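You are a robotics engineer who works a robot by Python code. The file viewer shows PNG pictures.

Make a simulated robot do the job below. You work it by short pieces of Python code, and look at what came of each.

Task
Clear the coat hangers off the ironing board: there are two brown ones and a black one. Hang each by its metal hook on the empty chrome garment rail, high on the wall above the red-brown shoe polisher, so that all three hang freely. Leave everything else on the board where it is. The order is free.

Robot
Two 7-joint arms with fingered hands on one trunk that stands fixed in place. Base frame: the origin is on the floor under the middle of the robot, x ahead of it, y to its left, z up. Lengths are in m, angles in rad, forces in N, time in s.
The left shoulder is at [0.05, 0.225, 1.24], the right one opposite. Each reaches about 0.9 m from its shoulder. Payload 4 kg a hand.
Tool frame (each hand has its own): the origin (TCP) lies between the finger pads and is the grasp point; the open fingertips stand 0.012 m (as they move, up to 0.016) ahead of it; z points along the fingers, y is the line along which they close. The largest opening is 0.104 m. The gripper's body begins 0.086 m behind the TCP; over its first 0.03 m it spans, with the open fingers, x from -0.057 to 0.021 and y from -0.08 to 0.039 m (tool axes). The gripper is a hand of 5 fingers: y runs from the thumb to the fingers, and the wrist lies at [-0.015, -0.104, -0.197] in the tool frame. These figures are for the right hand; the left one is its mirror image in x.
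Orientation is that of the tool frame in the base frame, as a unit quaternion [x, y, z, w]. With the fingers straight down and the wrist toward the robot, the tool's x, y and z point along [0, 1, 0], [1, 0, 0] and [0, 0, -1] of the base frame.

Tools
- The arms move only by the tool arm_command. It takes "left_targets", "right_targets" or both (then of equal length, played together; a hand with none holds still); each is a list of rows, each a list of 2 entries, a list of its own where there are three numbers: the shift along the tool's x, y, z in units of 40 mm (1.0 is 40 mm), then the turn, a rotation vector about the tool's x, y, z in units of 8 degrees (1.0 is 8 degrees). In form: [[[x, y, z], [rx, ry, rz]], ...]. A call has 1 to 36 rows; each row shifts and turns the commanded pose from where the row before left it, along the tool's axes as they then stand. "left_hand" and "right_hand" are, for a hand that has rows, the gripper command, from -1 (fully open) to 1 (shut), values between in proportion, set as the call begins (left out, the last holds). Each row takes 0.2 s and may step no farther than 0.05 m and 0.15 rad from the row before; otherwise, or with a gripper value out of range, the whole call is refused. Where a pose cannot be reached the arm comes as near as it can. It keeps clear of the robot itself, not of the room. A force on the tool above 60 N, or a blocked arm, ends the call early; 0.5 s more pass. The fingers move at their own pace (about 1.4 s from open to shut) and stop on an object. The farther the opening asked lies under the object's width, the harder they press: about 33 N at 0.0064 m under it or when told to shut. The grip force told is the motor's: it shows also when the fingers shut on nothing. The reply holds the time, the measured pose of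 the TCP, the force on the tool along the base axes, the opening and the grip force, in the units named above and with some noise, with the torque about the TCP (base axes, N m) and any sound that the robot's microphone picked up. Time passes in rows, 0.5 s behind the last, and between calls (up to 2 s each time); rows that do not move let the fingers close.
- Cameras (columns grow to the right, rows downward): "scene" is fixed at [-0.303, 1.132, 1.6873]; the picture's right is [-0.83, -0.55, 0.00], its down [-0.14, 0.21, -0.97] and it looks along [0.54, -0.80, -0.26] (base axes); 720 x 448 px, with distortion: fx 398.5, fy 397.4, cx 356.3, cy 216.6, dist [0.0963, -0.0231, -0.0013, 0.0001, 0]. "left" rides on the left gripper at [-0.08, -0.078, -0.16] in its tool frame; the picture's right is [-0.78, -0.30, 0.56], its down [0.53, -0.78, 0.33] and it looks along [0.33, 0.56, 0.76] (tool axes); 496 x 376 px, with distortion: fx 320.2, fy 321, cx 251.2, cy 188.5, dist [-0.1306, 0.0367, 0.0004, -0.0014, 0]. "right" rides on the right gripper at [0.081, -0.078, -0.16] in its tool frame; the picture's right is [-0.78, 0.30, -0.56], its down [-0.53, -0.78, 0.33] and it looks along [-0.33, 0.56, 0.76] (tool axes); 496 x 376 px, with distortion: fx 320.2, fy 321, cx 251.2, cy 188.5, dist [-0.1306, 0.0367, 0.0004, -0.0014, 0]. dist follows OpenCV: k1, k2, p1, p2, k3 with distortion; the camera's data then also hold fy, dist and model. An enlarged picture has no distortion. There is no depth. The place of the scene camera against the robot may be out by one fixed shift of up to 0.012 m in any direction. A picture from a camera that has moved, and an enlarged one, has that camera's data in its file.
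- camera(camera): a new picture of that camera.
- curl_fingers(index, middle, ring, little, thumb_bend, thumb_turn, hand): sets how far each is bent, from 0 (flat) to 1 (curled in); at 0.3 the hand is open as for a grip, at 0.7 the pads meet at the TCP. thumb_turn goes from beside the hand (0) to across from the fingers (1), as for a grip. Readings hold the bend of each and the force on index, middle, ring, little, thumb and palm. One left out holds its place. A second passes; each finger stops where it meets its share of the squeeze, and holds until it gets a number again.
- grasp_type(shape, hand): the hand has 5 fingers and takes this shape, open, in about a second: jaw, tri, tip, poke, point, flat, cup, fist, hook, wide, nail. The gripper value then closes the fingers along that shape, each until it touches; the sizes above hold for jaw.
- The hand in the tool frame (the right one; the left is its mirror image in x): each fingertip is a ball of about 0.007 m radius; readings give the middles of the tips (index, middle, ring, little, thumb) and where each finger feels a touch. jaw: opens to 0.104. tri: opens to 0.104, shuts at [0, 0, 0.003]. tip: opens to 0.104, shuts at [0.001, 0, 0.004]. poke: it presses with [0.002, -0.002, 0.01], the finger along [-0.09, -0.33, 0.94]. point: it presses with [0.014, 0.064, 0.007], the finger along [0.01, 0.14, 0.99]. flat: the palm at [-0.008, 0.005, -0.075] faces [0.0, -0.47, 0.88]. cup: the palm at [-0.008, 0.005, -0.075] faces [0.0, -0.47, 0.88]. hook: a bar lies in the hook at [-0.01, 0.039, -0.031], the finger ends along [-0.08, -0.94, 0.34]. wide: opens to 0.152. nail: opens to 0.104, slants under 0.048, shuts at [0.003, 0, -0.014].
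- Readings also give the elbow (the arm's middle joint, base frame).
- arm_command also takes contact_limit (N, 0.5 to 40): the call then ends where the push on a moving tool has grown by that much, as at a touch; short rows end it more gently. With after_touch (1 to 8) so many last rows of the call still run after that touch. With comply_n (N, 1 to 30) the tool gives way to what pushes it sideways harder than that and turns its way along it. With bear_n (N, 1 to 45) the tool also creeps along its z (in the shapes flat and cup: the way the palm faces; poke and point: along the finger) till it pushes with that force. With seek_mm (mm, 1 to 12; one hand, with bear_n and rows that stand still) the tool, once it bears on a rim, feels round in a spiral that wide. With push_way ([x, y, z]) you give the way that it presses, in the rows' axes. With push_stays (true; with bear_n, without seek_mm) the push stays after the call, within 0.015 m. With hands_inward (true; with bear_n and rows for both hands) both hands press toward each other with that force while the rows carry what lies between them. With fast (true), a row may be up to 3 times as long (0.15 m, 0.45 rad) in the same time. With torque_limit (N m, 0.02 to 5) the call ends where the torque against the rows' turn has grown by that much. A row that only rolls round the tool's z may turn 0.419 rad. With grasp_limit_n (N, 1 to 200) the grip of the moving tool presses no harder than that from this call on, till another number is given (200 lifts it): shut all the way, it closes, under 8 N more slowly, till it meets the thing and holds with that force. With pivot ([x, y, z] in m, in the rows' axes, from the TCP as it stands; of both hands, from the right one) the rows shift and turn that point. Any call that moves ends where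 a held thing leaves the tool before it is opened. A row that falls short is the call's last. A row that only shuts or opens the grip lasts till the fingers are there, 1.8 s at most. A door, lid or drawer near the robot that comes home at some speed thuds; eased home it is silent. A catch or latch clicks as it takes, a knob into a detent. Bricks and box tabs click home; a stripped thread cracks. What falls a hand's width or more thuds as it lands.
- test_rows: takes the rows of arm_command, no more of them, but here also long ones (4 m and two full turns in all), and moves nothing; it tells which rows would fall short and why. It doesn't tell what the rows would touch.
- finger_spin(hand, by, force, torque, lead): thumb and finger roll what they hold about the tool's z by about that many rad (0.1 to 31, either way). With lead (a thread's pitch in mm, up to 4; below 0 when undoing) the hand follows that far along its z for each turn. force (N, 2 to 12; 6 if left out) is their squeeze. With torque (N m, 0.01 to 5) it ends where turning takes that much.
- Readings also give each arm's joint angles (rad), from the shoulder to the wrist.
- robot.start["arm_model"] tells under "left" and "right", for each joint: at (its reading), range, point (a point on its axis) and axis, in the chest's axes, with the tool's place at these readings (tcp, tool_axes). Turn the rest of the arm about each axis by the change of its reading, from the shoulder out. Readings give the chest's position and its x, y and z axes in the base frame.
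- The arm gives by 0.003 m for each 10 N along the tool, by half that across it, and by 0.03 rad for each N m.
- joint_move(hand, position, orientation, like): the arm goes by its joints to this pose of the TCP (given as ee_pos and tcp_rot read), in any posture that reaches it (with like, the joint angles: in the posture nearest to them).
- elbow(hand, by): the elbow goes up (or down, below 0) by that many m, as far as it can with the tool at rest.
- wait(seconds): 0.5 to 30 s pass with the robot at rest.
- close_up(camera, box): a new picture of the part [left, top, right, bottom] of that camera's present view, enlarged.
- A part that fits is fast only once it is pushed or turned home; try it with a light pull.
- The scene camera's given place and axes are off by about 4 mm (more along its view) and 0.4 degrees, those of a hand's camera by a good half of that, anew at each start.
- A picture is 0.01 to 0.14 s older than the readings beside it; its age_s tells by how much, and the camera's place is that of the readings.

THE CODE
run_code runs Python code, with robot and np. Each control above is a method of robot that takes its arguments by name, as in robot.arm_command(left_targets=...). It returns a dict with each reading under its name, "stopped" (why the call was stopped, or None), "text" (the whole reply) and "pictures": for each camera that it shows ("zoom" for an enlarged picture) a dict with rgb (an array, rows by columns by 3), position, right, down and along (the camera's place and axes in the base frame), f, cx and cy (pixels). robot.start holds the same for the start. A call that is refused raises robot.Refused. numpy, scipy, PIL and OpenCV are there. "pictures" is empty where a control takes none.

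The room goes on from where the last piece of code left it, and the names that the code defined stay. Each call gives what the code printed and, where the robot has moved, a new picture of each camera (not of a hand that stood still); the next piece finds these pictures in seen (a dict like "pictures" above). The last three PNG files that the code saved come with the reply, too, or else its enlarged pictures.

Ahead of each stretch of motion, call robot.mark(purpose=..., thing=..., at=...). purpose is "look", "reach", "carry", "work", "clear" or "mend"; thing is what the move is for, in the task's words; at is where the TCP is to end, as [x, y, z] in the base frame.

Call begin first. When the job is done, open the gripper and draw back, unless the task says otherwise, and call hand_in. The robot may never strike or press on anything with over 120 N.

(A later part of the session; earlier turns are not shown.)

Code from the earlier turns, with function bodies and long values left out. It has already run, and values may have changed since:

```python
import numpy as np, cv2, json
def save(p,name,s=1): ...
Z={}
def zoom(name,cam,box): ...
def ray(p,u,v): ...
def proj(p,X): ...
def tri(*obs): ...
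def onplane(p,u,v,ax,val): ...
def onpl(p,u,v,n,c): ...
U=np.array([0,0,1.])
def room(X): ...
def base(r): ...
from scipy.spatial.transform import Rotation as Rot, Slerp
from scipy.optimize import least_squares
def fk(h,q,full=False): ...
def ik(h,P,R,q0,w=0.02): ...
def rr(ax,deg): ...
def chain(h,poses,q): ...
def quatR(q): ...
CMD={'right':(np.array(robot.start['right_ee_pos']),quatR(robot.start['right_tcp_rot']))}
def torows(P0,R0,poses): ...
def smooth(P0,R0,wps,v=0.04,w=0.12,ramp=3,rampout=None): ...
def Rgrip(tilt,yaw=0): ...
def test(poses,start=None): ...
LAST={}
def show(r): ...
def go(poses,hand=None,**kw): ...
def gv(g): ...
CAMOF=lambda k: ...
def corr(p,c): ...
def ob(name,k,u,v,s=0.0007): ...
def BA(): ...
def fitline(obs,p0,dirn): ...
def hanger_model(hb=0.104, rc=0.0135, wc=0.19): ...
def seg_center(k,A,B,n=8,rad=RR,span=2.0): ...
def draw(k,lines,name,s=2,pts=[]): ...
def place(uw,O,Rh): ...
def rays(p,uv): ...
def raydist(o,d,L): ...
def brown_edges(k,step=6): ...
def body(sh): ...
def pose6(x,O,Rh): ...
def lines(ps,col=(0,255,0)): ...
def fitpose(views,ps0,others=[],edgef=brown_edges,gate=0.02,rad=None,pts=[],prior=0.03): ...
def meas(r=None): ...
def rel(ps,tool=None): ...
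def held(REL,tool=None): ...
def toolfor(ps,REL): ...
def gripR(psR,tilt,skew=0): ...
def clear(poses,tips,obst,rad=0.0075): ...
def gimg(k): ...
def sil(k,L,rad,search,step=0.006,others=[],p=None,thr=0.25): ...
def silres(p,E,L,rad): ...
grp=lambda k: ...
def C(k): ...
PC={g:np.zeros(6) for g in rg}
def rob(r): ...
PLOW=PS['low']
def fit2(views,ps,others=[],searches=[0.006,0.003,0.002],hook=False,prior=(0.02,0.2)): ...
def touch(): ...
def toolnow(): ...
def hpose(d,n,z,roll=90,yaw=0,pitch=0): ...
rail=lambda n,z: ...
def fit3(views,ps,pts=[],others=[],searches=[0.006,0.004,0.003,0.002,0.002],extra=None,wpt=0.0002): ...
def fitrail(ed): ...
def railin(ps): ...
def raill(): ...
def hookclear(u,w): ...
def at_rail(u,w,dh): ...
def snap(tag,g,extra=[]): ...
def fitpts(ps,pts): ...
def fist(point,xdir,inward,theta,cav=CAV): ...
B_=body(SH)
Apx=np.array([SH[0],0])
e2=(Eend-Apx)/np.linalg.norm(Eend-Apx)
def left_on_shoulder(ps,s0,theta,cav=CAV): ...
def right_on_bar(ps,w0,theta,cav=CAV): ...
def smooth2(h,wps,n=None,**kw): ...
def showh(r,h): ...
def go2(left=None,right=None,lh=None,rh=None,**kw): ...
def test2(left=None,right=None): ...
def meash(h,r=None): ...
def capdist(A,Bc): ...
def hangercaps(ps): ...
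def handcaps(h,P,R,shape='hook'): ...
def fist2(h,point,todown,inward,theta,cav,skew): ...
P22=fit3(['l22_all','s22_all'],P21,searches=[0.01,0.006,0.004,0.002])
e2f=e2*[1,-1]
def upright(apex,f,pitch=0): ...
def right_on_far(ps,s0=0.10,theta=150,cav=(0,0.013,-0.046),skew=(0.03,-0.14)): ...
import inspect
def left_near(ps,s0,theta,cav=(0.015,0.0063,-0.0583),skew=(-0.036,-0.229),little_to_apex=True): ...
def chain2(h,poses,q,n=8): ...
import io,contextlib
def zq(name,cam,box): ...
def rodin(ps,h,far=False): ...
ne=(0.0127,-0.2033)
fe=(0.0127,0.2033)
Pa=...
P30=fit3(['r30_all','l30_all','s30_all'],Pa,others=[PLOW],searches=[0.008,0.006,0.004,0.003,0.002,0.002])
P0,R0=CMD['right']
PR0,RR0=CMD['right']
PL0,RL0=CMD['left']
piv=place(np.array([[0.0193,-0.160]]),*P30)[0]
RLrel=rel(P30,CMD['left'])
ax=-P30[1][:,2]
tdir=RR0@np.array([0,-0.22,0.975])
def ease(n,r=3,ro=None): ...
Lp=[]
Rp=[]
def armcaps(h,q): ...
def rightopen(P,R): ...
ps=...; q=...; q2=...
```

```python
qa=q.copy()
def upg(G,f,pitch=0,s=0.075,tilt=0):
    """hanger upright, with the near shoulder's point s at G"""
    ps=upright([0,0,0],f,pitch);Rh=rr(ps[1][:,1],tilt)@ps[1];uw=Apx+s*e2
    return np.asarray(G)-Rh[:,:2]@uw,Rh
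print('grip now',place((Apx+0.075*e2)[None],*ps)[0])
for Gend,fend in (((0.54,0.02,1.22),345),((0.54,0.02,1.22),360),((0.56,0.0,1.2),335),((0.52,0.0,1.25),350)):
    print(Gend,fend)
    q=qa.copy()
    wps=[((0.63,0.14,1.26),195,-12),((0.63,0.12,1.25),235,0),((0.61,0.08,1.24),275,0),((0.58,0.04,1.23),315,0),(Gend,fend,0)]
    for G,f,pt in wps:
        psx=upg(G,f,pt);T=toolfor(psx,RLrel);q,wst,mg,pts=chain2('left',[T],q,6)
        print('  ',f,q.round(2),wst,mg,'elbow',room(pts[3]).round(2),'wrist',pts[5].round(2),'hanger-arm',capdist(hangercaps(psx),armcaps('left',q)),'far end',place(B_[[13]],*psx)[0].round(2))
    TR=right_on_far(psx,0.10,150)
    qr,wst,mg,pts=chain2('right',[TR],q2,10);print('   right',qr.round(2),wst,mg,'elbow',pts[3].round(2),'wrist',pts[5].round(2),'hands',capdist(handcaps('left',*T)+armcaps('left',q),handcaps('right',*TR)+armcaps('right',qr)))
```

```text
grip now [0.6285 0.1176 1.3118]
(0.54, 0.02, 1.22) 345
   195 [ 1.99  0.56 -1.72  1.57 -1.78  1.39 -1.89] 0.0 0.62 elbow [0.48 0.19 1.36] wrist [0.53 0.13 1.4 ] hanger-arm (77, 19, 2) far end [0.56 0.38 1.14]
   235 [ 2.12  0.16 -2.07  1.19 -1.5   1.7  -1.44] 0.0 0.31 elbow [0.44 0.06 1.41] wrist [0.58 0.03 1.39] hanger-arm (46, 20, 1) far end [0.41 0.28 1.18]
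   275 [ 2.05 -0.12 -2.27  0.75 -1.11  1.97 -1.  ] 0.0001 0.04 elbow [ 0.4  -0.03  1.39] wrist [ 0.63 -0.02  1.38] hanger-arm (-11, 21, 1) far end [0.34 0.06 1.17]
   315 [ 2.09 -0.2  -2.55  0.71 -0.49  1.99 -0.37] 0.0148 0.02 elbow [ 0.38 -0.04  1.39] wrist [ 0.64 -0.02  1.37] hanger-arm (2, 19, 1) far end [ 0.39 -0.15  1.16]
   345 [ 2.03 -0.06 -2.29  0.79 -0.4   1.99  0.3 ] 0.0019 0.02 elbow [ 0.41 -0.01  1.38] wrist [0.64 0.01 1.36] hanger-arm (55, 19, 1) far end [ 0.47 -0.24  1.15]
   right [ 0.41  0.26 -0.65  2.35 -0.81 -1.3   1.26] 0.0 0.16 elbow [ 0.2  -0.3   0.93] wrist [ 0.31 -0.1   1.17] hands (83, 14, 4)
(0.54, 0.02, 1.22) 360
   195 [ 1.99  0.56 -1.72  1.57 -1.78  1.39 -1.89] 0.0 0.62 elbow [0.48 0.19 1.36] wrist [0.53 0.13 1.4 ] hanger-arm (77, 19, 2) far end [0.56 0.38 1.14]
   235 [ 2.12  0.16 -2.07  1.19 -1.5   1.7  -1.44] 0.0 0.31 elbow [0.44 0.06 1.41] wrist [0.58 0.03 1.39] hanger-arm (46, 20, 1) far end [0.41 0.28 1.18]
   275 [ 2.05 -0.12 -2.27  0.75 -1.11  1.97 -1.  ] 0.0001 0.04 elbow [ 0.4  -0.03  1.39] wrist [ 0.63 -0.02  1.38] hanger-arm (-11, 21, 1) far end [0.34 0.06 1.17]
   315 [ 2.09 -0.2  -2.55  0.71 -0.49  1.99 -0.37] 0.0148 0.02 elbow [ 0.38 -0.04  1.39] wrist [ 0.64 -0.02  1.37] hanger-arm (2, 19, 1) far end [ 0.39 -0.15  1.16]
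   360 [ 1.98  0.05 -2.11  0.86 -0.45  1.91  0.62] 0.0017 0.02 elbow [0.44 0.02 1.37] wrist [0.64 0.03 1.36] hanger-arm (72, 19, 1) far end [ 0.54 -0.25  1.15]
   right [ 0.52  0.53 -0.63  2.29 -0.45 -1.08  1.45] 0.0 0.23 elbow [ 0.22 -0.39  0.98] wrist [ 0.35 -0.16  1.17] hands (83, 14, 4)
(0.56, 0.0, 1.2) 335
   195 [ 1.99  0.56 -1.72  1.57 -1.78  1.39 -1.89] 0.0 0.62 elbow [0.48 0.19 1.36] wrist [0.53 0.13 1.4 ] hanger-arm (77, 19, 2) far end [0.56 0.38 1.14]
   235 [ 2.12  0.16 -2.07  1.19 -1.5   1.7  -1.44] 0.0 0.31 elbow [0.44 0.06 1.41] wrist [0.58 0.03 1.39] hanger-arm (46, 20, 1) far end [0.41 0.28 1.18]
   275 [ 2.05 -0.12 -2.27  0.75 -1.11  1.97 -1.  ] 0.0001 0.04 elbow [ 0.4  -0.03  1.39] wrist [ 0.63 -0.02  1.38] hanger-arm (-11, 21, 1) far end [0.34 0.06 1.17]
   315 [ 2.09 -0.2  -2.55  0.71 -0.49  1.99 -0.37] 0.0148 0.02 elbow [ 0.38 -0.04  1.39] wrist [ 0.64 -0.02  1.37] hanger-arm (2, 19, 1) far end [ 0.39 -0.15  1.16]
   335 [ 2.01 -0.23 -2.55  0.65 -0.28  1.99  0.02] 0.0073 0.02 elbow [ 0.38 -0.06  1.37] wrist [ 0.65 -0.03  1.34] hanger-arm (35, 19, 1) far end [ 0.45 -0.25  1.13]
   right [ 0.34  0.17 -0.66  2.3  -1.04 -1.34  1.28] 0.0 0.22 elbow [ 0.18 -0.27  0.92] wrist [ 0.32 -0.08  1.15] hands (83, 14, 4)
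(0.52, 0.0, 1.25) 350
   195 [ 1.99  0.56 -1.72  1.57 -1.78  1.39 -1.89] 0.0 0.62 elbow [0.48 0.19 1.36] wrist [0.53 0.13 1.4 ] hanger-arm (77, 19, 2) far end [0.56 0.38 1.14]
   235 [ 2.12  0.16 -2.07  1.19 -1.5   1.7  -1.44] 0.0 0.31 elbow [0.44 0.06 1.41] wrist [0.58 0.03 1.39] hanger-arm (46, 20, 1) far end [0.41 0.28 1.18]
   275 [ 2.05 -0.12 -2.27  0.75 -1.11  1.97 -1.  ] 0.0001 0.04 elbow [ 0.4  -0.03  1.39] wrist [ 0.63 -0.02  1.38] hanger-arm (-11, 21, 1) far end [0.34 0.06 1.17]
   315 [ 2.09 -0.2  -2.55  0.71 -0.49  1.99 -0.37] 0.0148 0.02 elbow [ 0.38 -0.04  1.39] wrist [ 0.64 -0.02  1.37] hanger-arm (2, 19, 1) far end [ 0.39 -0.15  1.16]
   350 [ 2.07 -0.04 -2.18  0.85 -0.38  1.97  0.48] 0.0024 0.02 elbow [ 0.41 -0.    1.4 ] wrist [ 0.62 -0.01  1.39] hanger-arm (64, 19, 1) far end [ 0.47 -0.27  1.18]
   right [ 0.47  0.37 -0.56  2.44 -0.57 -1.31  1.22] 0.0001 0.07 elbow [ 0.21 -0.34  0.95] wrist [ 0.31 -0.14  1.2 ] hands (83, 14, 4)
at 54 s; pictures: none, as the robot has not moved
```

```python
CAVL=(0.011,0.004,-0.0632);SKL=(-0.0676,-0.274)
def leftpose(G,f,slope,thg):
    t=np.array([np.sin(np.radians(f)),-np.cos(np.radians(f)),0])*np.cos(np.radians(slope))+U*np.sin(np.radians(slope))
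    return fist2('left',np.asarray(G,float),t,-U,thg,CAVL,SKL)
def swung(ps):
    """the same hanger rolled about its near shoulder till it hangs down"""
    e=ps[1][:,:2]@e2;A=place(Apx[None],*ps)[0];m=-ps[1][:,0]-e*(-ps[1][:,0]@e);g=-U-e*(-U@e)
    a=np.arctan2(np.cross(m,g)@e,m@g);Rr=Rot.from_rotvec(e*a).as_matrix();return A+Rr@(ps[0]-A),Rr@ps[1]
for wps in ([((0.63,0.12,1.29),200,-3,80),((0.63,0.11,1.27),235,0,65),((0.62,0.09,1.25),275,0,50),((0.61,0.05,1.24),315,0,40),((0.60,0.02,1.24),355,0,35)],
            [((0.63,0.12,1.28),200,-3,85),((0.63,0.11,1.24),235,0,75),((0.62,0.09,1.21),275,0,60),((0.61,0.05,1.2),315,0,50),((0.60,0.02,1.2),355,0,45)]):
    q=qa.copy()
    for G,f,sl,thg in wps:
        T=leftpose(G,f,sl,thg);psx=held(RLrel,T);q,wst,mg,pts=chain2('left',[T],q,6)
        print('  ',f,q.round(2),wst,mg,'elbow',room(pts[3]).round(2),'wrist',pts[5].round(2),'hanger-arm',capdist(hangercaps(psx),armcaps('left',q)),capdist(hangercaps(swung(psx)),armcaps('left',q)),'far end',place(B_[[13]],*psx)[0].round(2))
    for pp,th in ((psx,110),(psx,130),(swung(psx),150)):
        TR=right_on_far(pp,0.10,th)
        qr,wst,mg,pts=chain2('right',[TR],q2,10);print('   right',qr.round(2),wst,mg,'elbow',pts[3].round(2),'wrist',pts[5].round(2),'hands',capdist(handcaps('left',*T)+armcaps('left',q),handcaps('right',*TR)+armcaps('right',qr)),'hook',capdist(hangercaps(pp)[17:],handcaps('right',*TR)))
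```

```text
200 [ 1.97  0.56 -1.61  1.49 -1.62  1.34 -1.77] 0.0 0.66 elbow [0.48 0.19 1.36] wrist [0.53 0.14 1.43] hanger-arm (77, 19, 2) (67, 19, 2) far end [0.53 0.31 1.11]
   235 [ 2.05  0.4  -1.77  1.3  -1.42  1.49 -1.22] 0.0 0.52 elbow [0.47 0.13 1.39] wrist [0.57 0.1  1.43] hanger-arm (51, 20, 1) (29, 20, 1) far end [0.41 0.18 1.11]
   275 [ 2.03  0.36 -1.8   1.28 -1.32  1.46 -0.48] 0.0 0.53 elbow [0.47 0.12 1.38] wrist [0.57 0.09 1.42] hanger-arm (54, 20, 1) (48, 19, 1) far end [ 0.41 -0.04  1.12]
   315 [ 2.03  0.29 -1.8   1.32 -1.42  1.43  0.36] 0.0 0.56 elbow [0.46 0.09 1.39] wrist [0.55 0.04 1.4 ] hanger-arm (77, 19, 2) (53, 19, 2) far end [ 0.55 -0.2   1.13]
   355 [ 2.08  0.12 -1.89  1.22 -1.42  1.54  1.09] 0.0 0.46 elbow [0.43 0.04 1.4 ] wrist [ 0.55 -0.02  1.4 ] hanger-arm (77, 19, 2) (56, 19, 2) far end [ 0.72 -0.21  1.14]
   right [ 0.48  0.19 -0.23  1.66 -0.98  0.19  1.98] 0.0001 0.57 elbow [ 0.23 -0.29  0.94] wrist [ 0.52 -0.21  1.09] hands (81, 2, 18) hook (50, 0, 18)
   right [ 0.91  0.57 -1.14  1.56 -1.57 -0.97  2.98] 0.0167 0.02 elbow [ 0.3  -0.4   1.06] wrist [ 0.52 -0.16  1.06] hands (83, 2, 18) hook (51, 0, 18)
   right [ 0.43  0.25 -0.58  2.04 -0.76 -0.99  1.85] 0.0 0.47 elbow [ 0.21 -0.3   0.94] wrist [ 0.4  -0.11  1.12] hands (76, 14, 17) hook (51, 0, 18)
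   200 [ 1.95  0.58 -1.61  1.57 -1.74  1.31 -1.71] 0.0 0.7 elbow [0.48 0.19 1.35] wrist [0.52 0.14 1.41] hanger-arm (77, 19, 2) (73, 19, 2) far end [0.55 0.32 1.09]
   235 [ 2.01  0.39 -1.8   1.41 -1.62  1.48 -1.13] 0.0 0.52 elbow [0.47 0.13 1.38] wrist [0.55 0.08 1.39] hanger-arm (50, 20, 1) (36, 20, 1) far end [0.42 0.2  1.07]
   275 [ 2.    0.3  -1.86  1.29 -1.42  1.51 -0.46] 0.0 0.5 elbow [0.47 0.1  1.38] wrist [0.58 0.06 1.37] hanger-arm (50, 20, 1) (43, 19, 1) far end [ 0.41 -0.02  1.06]
   315 [ 1.99  0.2  -1.88  1.23 -1.37  1.51  0.3 ] 0.0 0.5 elbow [0.46 0.07 1.37] wrist [0.58 0.02 1.37] hanger-arm (74, 19, 1) (51, 19, 2) far end [ 0.53 -0.19  1.07]
   355 [ 2.01  0.07 -1.94  1.12 -1.31  1.59  0.99] 0.0 0.42 elbow [0.44 0.02 1.38] wrist [ 0.58 -0.02  1.37] hanger-arm (77, 19, 2) (51, 19, 2) far end [ 0.7  -0.21  1.08]
   right [ 0.44  0.35 -0.39  1.72 -0.8  -0.01  1.98] 0.0 0.67 elbow [ 0.21 -0.34  0.95] wrist [ 0.49 -0.21  1.06] hands (81, 2, 18) hook (50, 0, 18)
   right [ 0.74  0.55 -1.01  1.6  -1.57 -0.86  2.98] 0.0073 0.02 elbow [ 0.26 -0.39  1.02] wrist [ 0.5  -0.16  1.02] hands (83, 2, 18) hook (51, 0, 18)
   right [ 0.35  0.25 -0.58  1.99 -0.86 -0.91  1.95] 0.0 0.52 elbow [ 0.18 -0.3   0.92] wrist [ 0.4  -0.11  1.08] hands (77, 14, 17) hook (51, 0, 18)
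at 54 s; pictures: none, as the robot has not moved
```

```python
robot.mark(purpose='mend',thing='brown hanger 1: swing it level and off the right thumb',at=Lp[-1][0].tolist())
r=go2(left=Lp,right=Rp)
```

```text
left t 56.7 stopped stopped in row 9 (left hand): the held thing left the tool; the commanded pose is now the measured one tcp(room) [ 0.55   -0.2535  1.2259] F [-0.1 -1.9 -0.1] tq [ 0.06  0.01 -0.01] gap 0.0472 grip 2.0 lag [0. 0. 0.] 0.0
  q [1.714, 0.805, -1.538, 1.635, -1.162, 0.635, -2.194] elbow [0.3019, 0.462, 1.2775] bend [0.97, 0.98, 1.0, 0.89, 0.81, 0.15] ff [3.5, 0.1, 0.0, 0.1, 0.1, 0.0]
  tips [[-0.0024, 0.0009, -0.0544], [0.0101, -0.0054, -0.0546], [0.0245, -0.0086, -0.0615], [0.0408, -0.0087, -0.0496], [-0.0381, 0.051, -0.0398]]
   ['left_touch: [[-0.015, 0.0208, -0.0461], -, -, -, -]', 'stopped in row 9 (left hand): the held thing left the tool; the commanded pose is now the measured one']
right t 56.7 stopped stopped in row 9 (left hand): the held thing left the tool; the commanded pose is now the measured one tcp(room) [ 0.5901 -0.305   1.354 ] F [ 1.1 -0.6 -1. ] tq [ 0.06 -0.02 -0.02] gap 0.0968 grip 0.1 lag [0. 0. 0.] 0.0
  q [0.794, 0.017, -0.543, 1.707, -1.237, -0.344, 1.375] elbow [0.3097, -0.2201, 1.0076] bend [0.31, 0.3, 0.3, 0.32, 0.35, 0.97] ff [0.0, 0.1, 0.0, 0.0, 2.2, 0.1]
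  tips [[0.0058, 0.0575, 0.0034], [-0.0114, 0.0587, 0.0044], [-0.028, 0.0595, 0.0004], [-0.0424, 0.0573, -0.0193], [0.0005, -0.0588, 0.0009]]
   ['right_touch: [-, -, -, -, [-0.0009, -0.0498, -0.0387]]', 'stopped in row 9 (left hand): the held thing left the tool; the commanded pose is now the measured one']
at 57 s; pictures: scene, right, left
```

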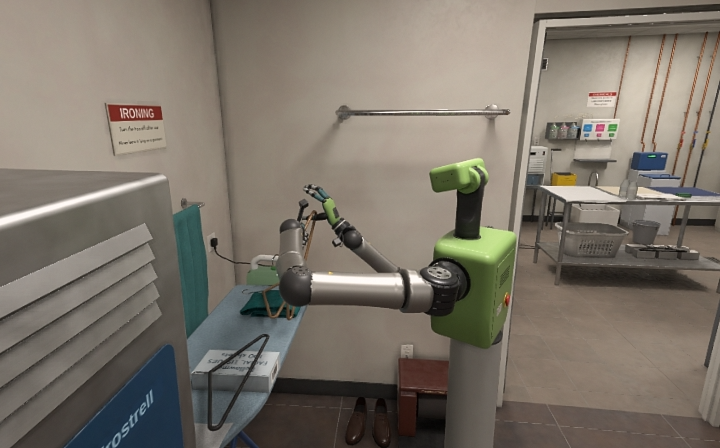

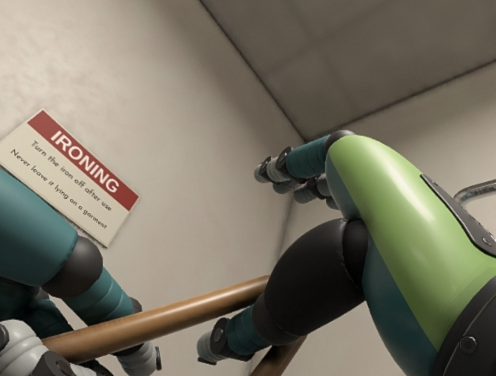

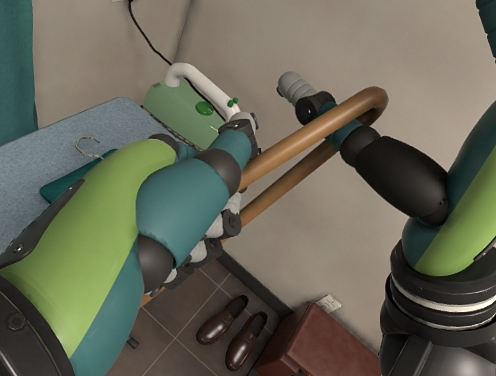

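```python
zq('r31_all','right',[0,0,496,376]);zq('l31_all','left',[0,0,496,376]);zq('s31_all','scene',[240,185,400,335])
Pg=held(RLrel,CMD['left'])
for k in ('r31_all','l31_all','s31_all'): draw(k,lines(Pg),k+'_d.png',s=2 if k[0]!='s' else 2)
print(Z['s31_all']['rgb'].shape)
```

```text
(450, 720, 3)
at 59 s; pictures: r31_all_d.png, l31_all_d.png, s31_all_d.png
```

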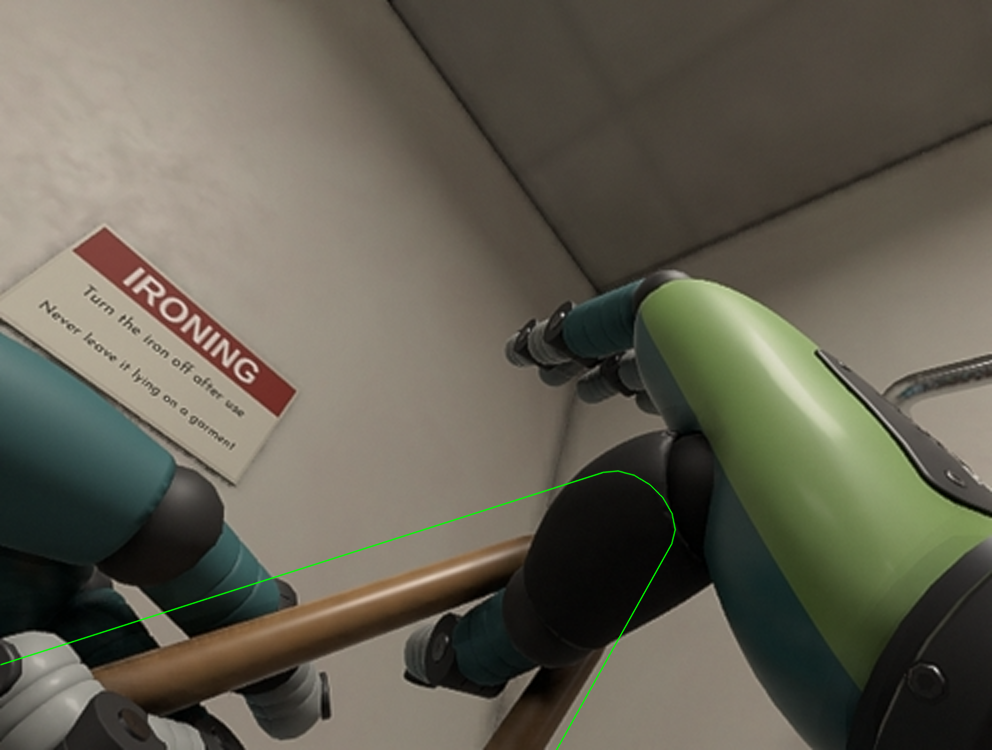

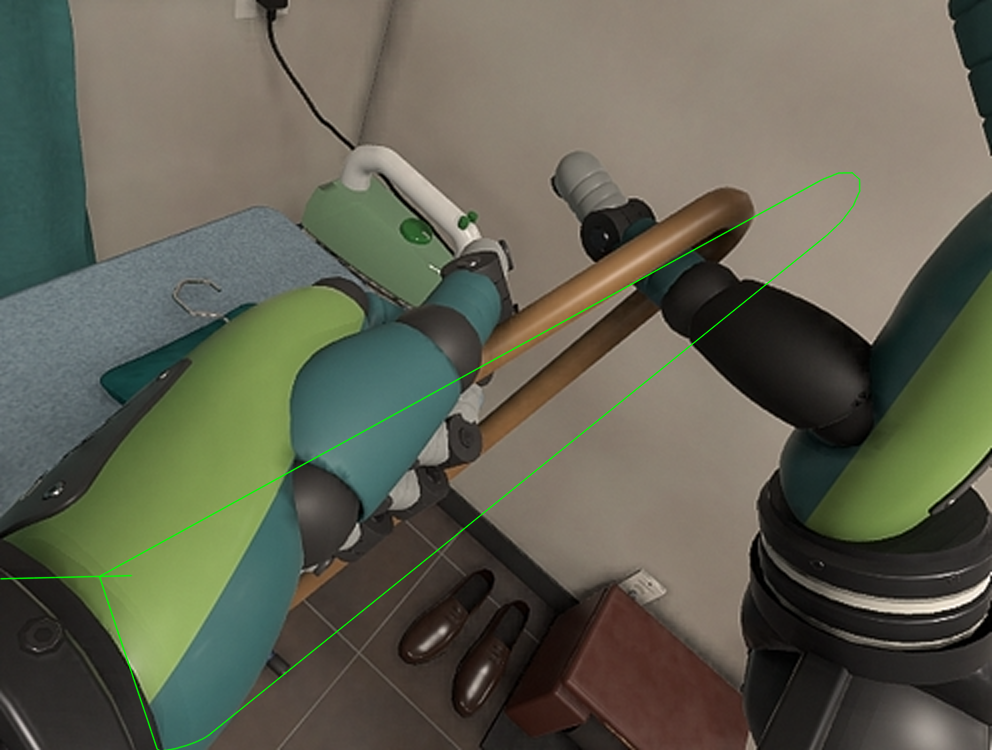

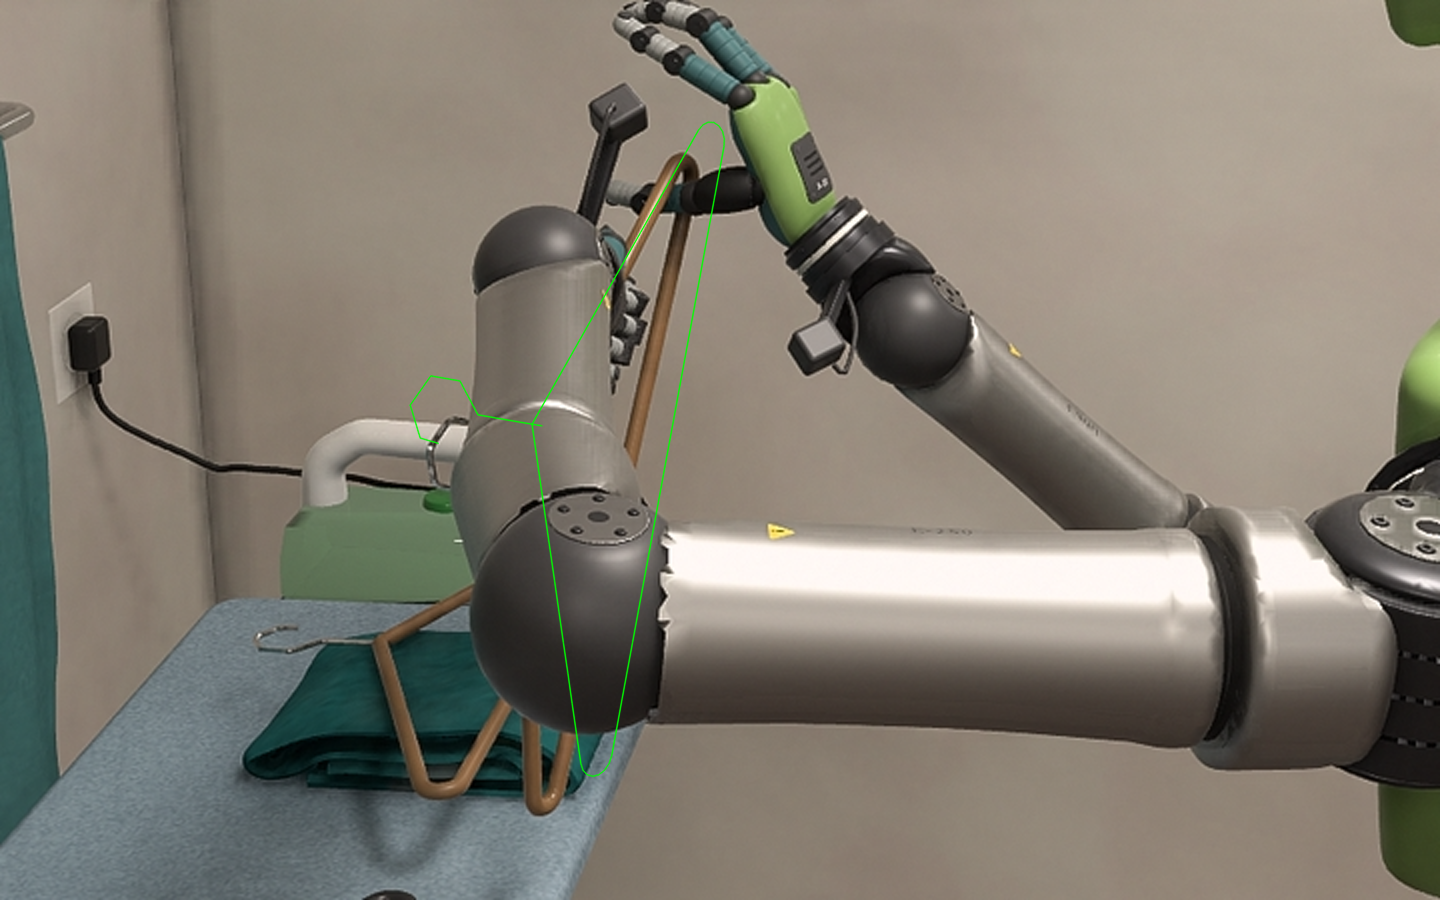

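```python
Pa=fitpts(Pg,[('l31_all',ne,369,101),('s31_all',ne,342,81),('s31_all',fe,271,403)])
P31=fit3(['r31_all','l31_all','s31_all'],Pa,others=[PLOW],searches=[0.01,0.008,0.006,0.004,0.003,0.002,0.002])
for k in ('r31_all','l31_all','s31_all'): draw(k,lines(P31),k+'_d.png',s=2 if k[0]!='s' else 1.5)
rodin(P31,'left')
P0,R0=CMD['right'];print('near end in right tool',(R0.T@(place(B_[[1,4,8]],*P31)-P0).T).T.round(3))
r=robot.test_rows(left_targets=[[[0,0,0],[0,0,0]]]);print(r['text'])
```

```text
[-0.8  0.4  0.5 -0.9  0.   0. ] [ 0.58   -0.2445  1.1298] [0.5645 0.7086 0.4233] [ 0.1641  0.4063 -0.8989]
med mm [('r31_all', 47, 1.03), ('l31_all', 194, 1.03), ('s31_all', 166, 0.54)] pts mm []
O [ 0.5841 -0.2426  1.1274] u [0.6585 0.6517 0.3764] w [ 0.1743  0.3544 -0.9187]
  x -0.03 s 0.151 [ 0.0336 -0.0457]
  x -0.006 s 0.126 [ 0.0342 -0.0524]
  x 0.011 s 0.108 [ 0.0346 -0.0572]
  x 0.028 s 0.09 [ 0.0349 -0.0619]
  x 0.046 s 0.072 [ 0.0354 -0.067 ]
  theta hanger 95.0 dir [-0.963 -0.022  0.27 ] gravity in tool [0.85 0.07 0.52]
near end in right tool [[ 0.005 -0.033 -0.031]
 [-0.008 -0.031 -0.037]
 [-0.012 -0.046 -0.044]]
every row is in reach
left fingertips at the last pose, as now bent (base frame): [[0.615, 0.087, 1.256], [0.609, 0.095, 1.245], [0.607, 0.111, 1.237], [0.606, 0.108, 1.218], [0.661, 0.048, 1.274]]
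at 61 s; pictures: scene, right, r31_all_d.png, l31_all_d.png, s31_all_d.png
```

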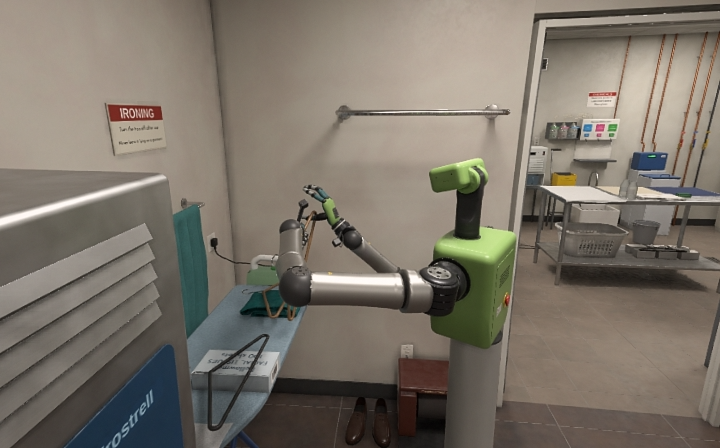

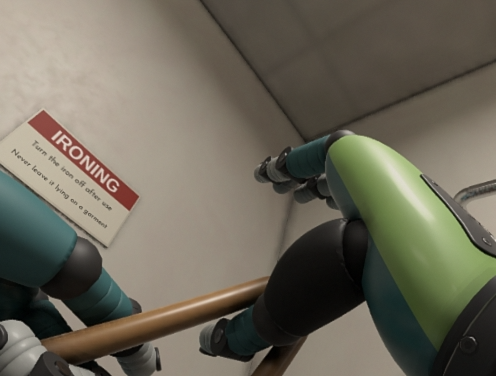

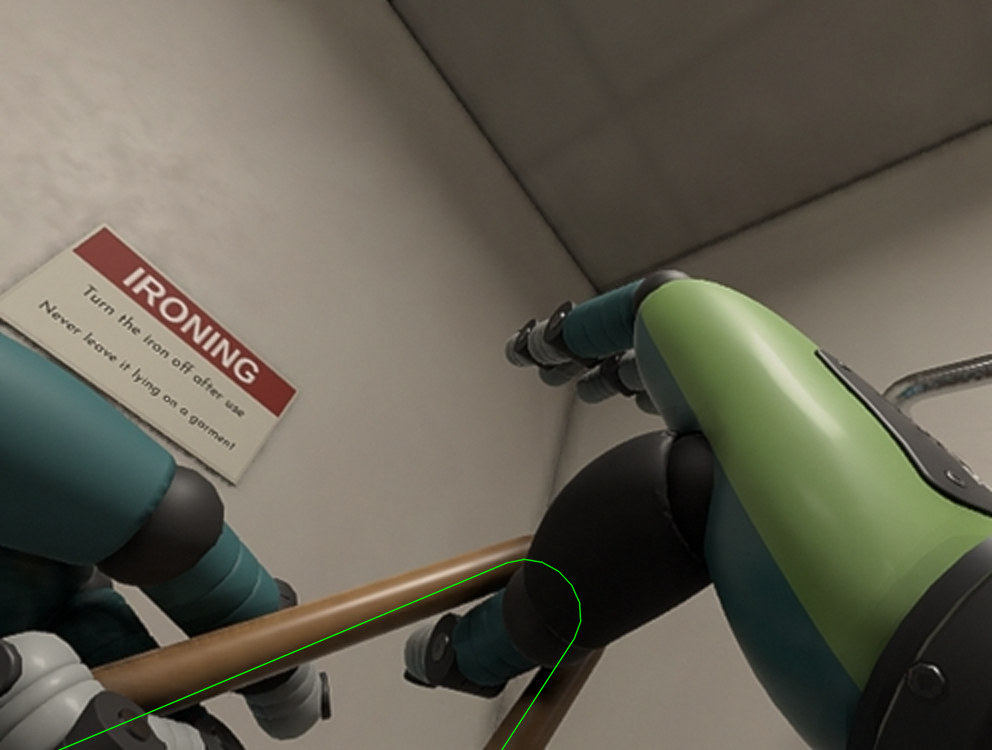

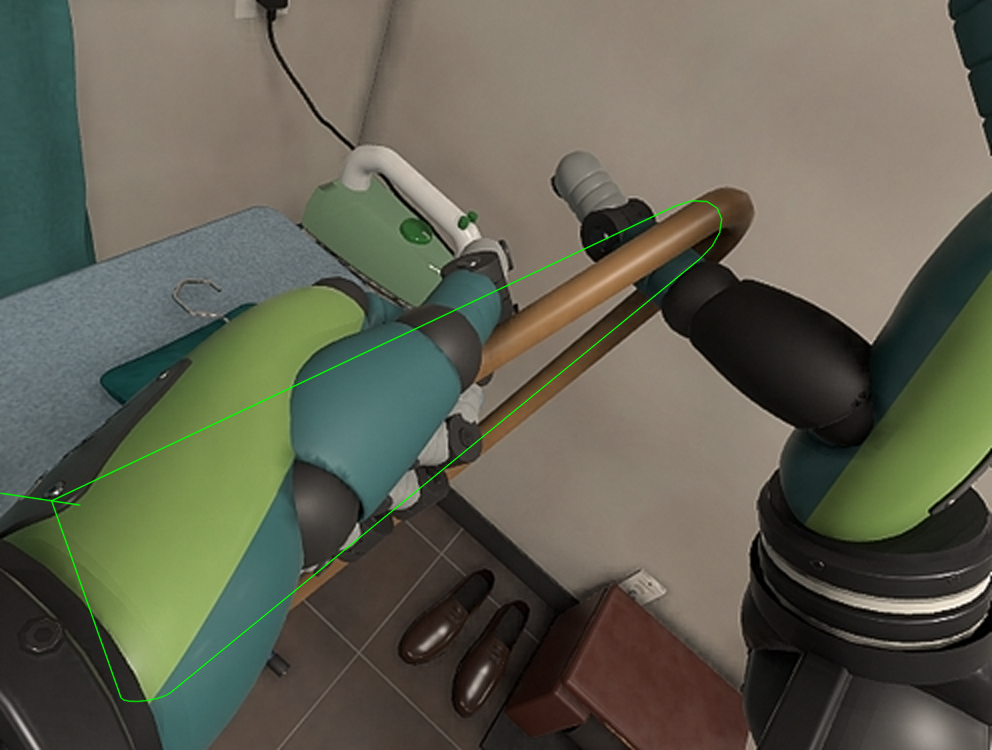

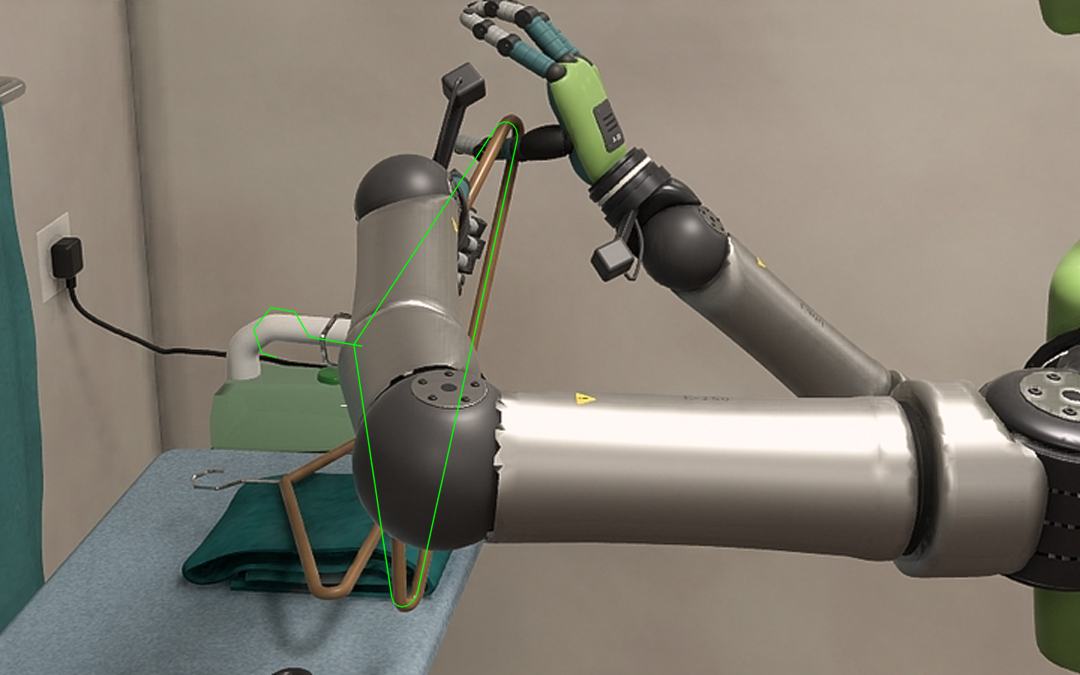

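```python
SEG={'near':B_[[0,1]],'bar':B_[[8,9]],'far':B_[[16,17]]}
def fitman(ps,pts=[],on=[],quiet=False):
    """pts: (picture,(u,w),px,py); on: (picture, segment name, px, py)"""
    def f(x):
        q=pose6(x,*ps);out=[]
        for k,uw,u,v in pts:
            p=C(k);X=place(np.array([uw]),*q)[0];out+=list((proj(p,X)[0]-[u,v])*((X-p['position'])@p['along'])/p['f']/0.002)
        for k,sg,u,v in on:
            p=C(k);d=rays(p,np.array([[u,v]],float))[0];A,Bb=place(SEG[sg],*q);nn=np.cross(d,Bb-A);nn/=np.linalg.norm(nn);out.append((A-p['position'])@nn/0.001)
        return np.r_[out,x[:3]/0.2,x[3:]/1.0]
    s=least_squares(f,np.zeros(6));q=pose6(s.x,*ps)
    if not quiet:print(s.fun[:-6].round(1),room(q[0]),room(q[1][:,0]),room(q[1][:,1]))
    return q
Pa=fitman(Pg,[('l31_all',ne,369,101),('s31_all',ne,342,81),('s31_all',fe,271,403),('s31_all',(0.203,0),215,228)],[('l31_all','near',247,179),('l31_all','near',330,122),('l31_all','bar',250,212),('r31_all','near',80,339),('r31_all','near',250,280),('r31_all','bar',265,365),('s31_all','near',320,124)])
P31=fit3(['r31_all','l31_all','s31_all'],Pa,others=[PLOW],searches=[0.004,0.003,0.002,0.002])
for k in ('r31_all','l31_all','s31_all'): draw(k,lines(P31),k+'_d.png',s=1.5 if k[0]!='s' else 1.5)
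rodin(P31,'left')
P0,R0=CMD['right'];print('near end in right tool',(R0.T@(place(B_[[1,4,8]],*P31)-P0).T).T.round(3))
```

```text
[-0.3  1.8  0.7 -0.7  0.3  0.1  1.1 -0.1 -0.5  1.6 -0.2  0.6  0.1  0.2 -3. ] [ 0.5825 -0.2451  1.1288] [0.3359 0.8539 0.3974] [ 0.1745  0.3582 -0.9172]
med mm [('r31_all', 49, 0.59), ('l31_all', 150, 0.43), ('s31_all', 175, 0.3)] pts mm []
O [ 0.5833 -0.2408  1.1296] u [0.3399 0.8401 0.4228] w [ 0.1679  0.3881 -0.9062]
  x -0.03 s 0.147 [ 0.016  -0.0436]
  x -0.006 s 0.121 [ 0.0121 -0.0506]
  x 0.011 s 0.103 [ 0.0093 -0.0557]
  x 0.028 s 0.086 [ 0.0065 -0.0607]
  x 0.046 s 0.067 [ 0.0036 -0.066 ]
  theta hanger 73.4 dir [-0.948  0.155  0.279] gravity in tool [0.85 0.07 0.52]
near end in right tool [[ 0.003 -0.032 -0.037]
 [-0.011 -0.03  -0.039]
 [-0.016 -0.047 -0.042]]
at 61 s; pictures: r31_all_d.png, l31_all_d.png, s31_all_d.png
```

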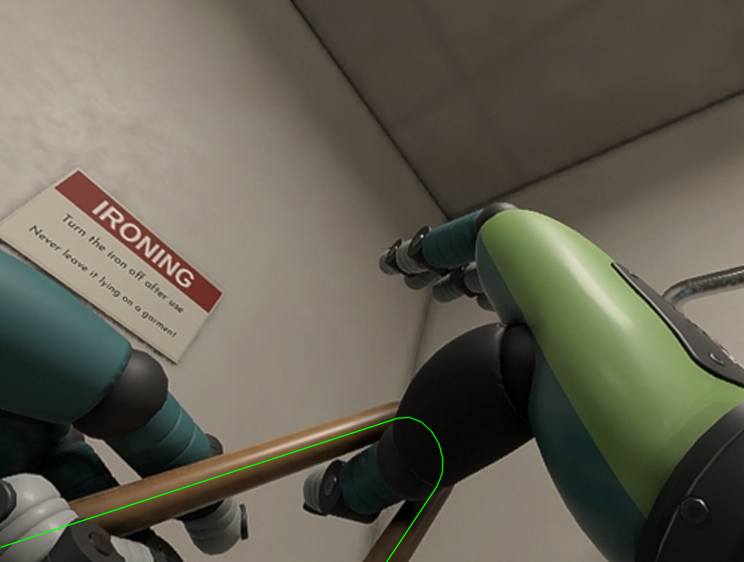

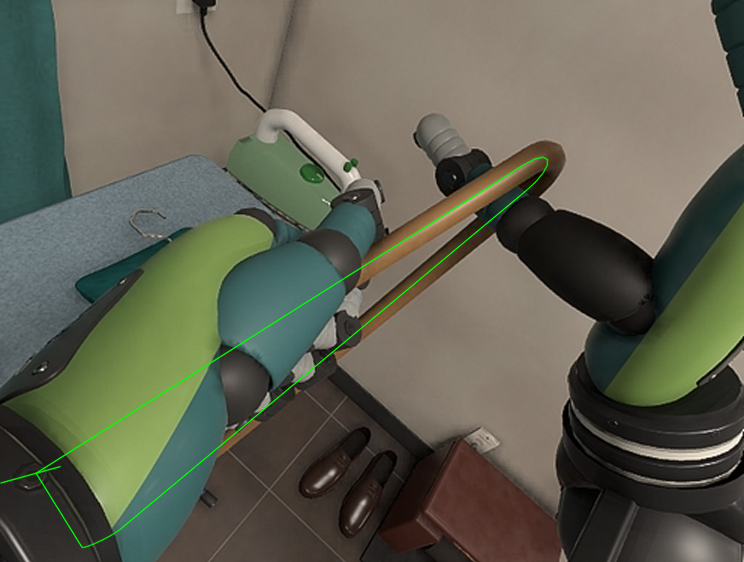

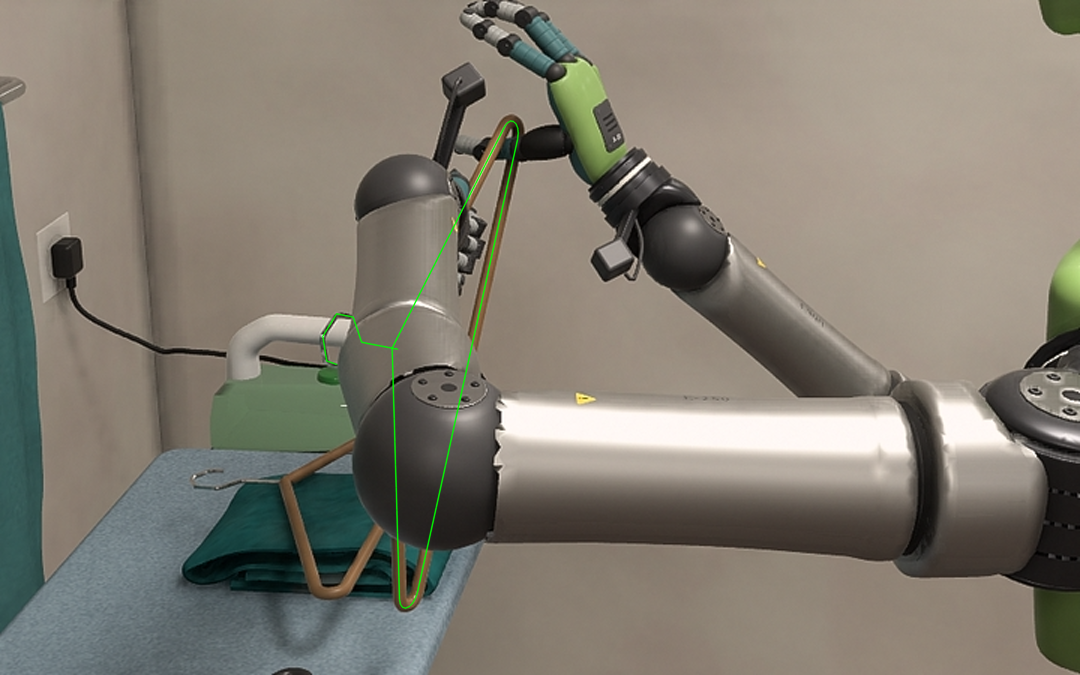

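```python
PR0,RR0=CMD['right'];PL0,RL0=CMD['left']
th=PR0+RR0@np.array([0,-0.050,-0.039]);print('thumb in hanger',((th-P31[0])@P31[1]).round(4))
RLrel=rel(P31,CMD['left'])
t0=-(P31[1][:,:2]@e2);print('rod',t0,'slope',np.degrees(np.arcsin(t0[2])))
ax=np.cross(t0,U);ax/=np.linalg.norm(ax)
uw0=((th-P31[0])@P31[1])[:2];uw1=np.array([0.018,-0.166])
G0=place((Apx+0.103*e2)[None],*P31)[0];cav0=RL0.T@(G0-PL0)
Lp=[];Rp=[];Hs=[]
tdir=RR0@np.array([0,-0.22,0.975]);ang=6-np.degrees(np.arcsin(t0[2]))
for s in ease(13):
    k=np.clip((s-0.45)/0.55,0,1);k=k*k*(3-2*k)
    Rh=rr(ax,ang*s)@P31[1];thp=th-tdir*0.0
    O=th-Rh[:,:2]@(uw0+(uw1-uw0)*k)-Rh[:,2]*((th-P31[0])@P31[1][:,2]);Hs.append((O,Rh))
    G=place((Apx+0.103*e2)[None],O,Rh)[0];RL=rr(ax,ang*s+9*k)@RL0
    Lp.append((G-RL@(cav0+np.array([0,0.002,0.004])*k),RL));Rp.append((PR0-tdir*0.010*k,RR0))
def leftfist(P,R):
    c=handcaps('left',P,R,'hook');c=c[:5]+c[-2:]
    for x in (-0.006,0.011,0.028,0.044):c+=[(P+R@np.array([x,0.033,-0.072]),P+R@np.array([x,0.028,-0.033]),0.009),(P+R@np.array([x,0.028,-0.033]),P+R@np.array([x,0.0,-0.035]),0.009)]
    return c
def rightopen2(P,R): return rightopen(P,R)+[(P+R@np.array([0.008,-0.03,-0.09]),P+R@np.array([0.0,-0.047,-0.05]),0.013),(P+R@np.array([0,-0.047,-0.05]),P+R@np.array([0,-0.059,0.001]),0.009)]
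q=np.array(LAST['r']['left_joint angles']);q2=np.array(LAST['r']['right_joint angles'])
for (PL,RL),(PR,RR),ps in zip(Lp,Rp,Hs):
    q=ik('left',PL,RL,q)[0];q2=ik('right',PR,RR,q2)[0]
    print(q.round(2),'hanger-right',capdist(hangercaps(ps),rightopen(PR,RR)),'hands',capdist(leftfist(PL,RL)+armcaps('left',q),rightopen2(PR,RR)+armcaps('right',q2)))
test2(Lp,Rp);print(Hs[-1],Lp[-1],'gravity in tool',-Lp[-1][1][2])
```

```text
thumb in hanger [ 0.0135 -0.1808 -0.0014]
rod [-0.0804  0.7549 -0.6509] slope -40.61062450516963
[ 1.7   0.8  -1.5   1.63 -1.2   0.68 -2.17] hanger-right (45, 3, 1) hands (14, 6, 14)
[ 1.7   0.79 -1.48  1.63 -1.23  0.73 -2.15] hanger-right (45, 3, 1) hands (14, 6, 14)
[ 1.72  0.78 -1.46  1.61 -1.27  0.81 -2.14] hanger-right (46, 3, 1) hands (14, 6, 14)
[ 1.75  0.76 -1.46  1.59 -1.3   0.9  -2.12] hanger-right (46, 3, 1) hands (14, 6, 14)
[ 1.79  0.74 -1.46  1.57 -1.33  0.99 -2.12] hanger-right (46, 2, 1) hands (14, 6, 14)
[ 1.82  0.71 -1.46  1.54 -1.35  1.08 -2.12] hanger-right (46, 7, 3) hands (14, 6, 14)
[ 1.86  0.67 -1.47  1.5  -1.37  1.17 -2.13] hanger-right (46, 7, 3) hands (13, 6, 14)
[ 1.92  0.61 -1.5   1.45 -1.39  1.28 -2.14] hanger-right (48, 7, 3) hands (11, 6, 14)
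[ 1.98  0.55 -1.55  1.39 -1.4   1.37 -2.16] hanger-right (50, 7, 3) hands (7, 6, 14)
[ 2.04  0.48 -1.61  1.33 -1.39  1.45 -2.19] hanger-right (52, 7, 3) hands (4, 6, 14)
[ 2.09  0.43 -1.66  1.29 -1.38  1.49 -2.22] hanger-right (53, 7, 3) hands (3, 6, 14)
[ 2.12  0.39 -1.71  1.26 -1.36  1.5  -2.24] hanger-right (53, 7, 3) hands (2, 6, 14)
[ 2.14  0.38 -1.73  1.25 -1.35  1.51 -2.25] hanger-right (53, 7, 3) hands (2, 6, 14)
['every row is in reach']
(array([0.6178, 0.1571, 1.2297]), array([[-0.0443, -0.0956, -0.9944],
       [ 0.3123,  0.9442, -0.1047],
       [ 0.9489, -0.3152, -0.0119]])) (array([0.5997, 0.0759, 1.2798]), array([[-0.0271,  0.9651, -0.2605],
       [ 0.9982,  0.0121, -0.0587],
       [-0.0535, -0.2616, -0.9637]])) gravity in tool [0.0535 0.2616 0.9637]
at 63 s; pictures: scene
```

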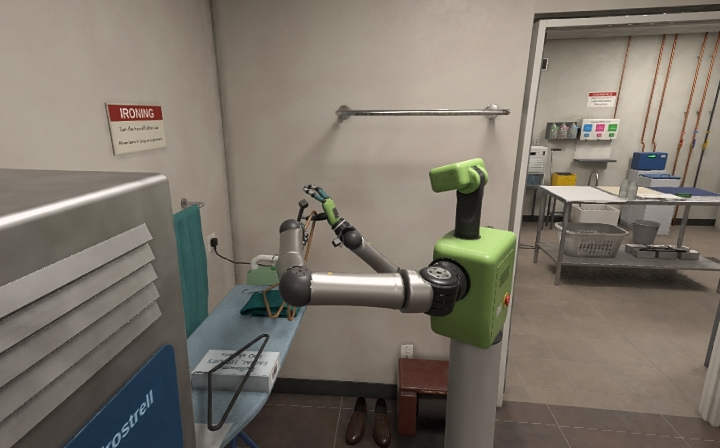

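```python
robot.mark(purpose='mend',thing='brown hanger 1: swing it level and off the right thumb',at=Lp[-1][0].tolist())
r=go2(left=Lp,right=Rp)
zq('r32_all','right',[0,0,496,376]);zq('l32_all','left',[0,0,496,376]);zq('s32_all','scene',[220,175,380,325])
for k in ('r32_all','l32_all','s32_all'): draw(k,lines(Hs[-1]),k+'_d.png',s=1.5)
```

```text
left t 66.6 stopped None tcp(room) [ 0.5626 -0.222   1.28  ] F [ 0.1 -0.2  0.1] tq [-0.16  0.01  0.  ] gap 0.0475 grip 4.5 lag [0.5 0.4 0.2] 0.5
  q [2.15, 0.384, -1.756, 1.253, -1.335, 1.491, -2.243] elbow [0.3306, 0.3392, 1.4214] bend [0.97, 0.98, 1.0, 0.89, 0.82, 0.15] ff [3.8, 0.1, 2.3, 0.0, 2.9, 0.0]
  tips [[-0.003, 0.0008, -0.0551], [0.0101, -0.0054, -0.0546], [0.0267, -0.0087, -0.0653], [0.0408, -0.0087, -0.0496], [-0.038, 0.0499, -0.0398]]
   ['left_touch: [[-0.003, 0.0061, -0.05], -, [0.028, 0.0137, -0.0548], -, [-0.0359, 0.018, -0.0486]]']
right t 66.6 stopped None tcp(room) [ 0.5797 -0.3019  1.3554] F [ 0.1  1.  -0.7] tq [0.01 0.   0.04] gap 0.0984 grip 0.0 lag [-0.8  0.7  0.6] 0.2
  q [0.892, 0.18, -0.726, 1.747, -1.183, -0.539, 1.491] elbow [0.3282, -0.2737, 1.0343] bend [0.31, 0.3, 0.3, 0.32, 0.33, 0.97] ff [0.1, 0.0, 0.0, 0.0, 1.0, 0.0]
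  tips [[0.0058, 0.0575, 0.0034], [-0.0114, 0.0587, 0.0044], [-0.028, 0.0595, 0.0004], [-0.0424, 0.0573, -0.0193], [0.0, -0.0596, 0.0008]]
   ['right_touch: [-, -, -, -, [0.0019, -0.0408, -0.0313]]']
at 67 s; pictures: scene, right, left, r32_all_d.png, l32_all_d.png, s32_all_d.png
```

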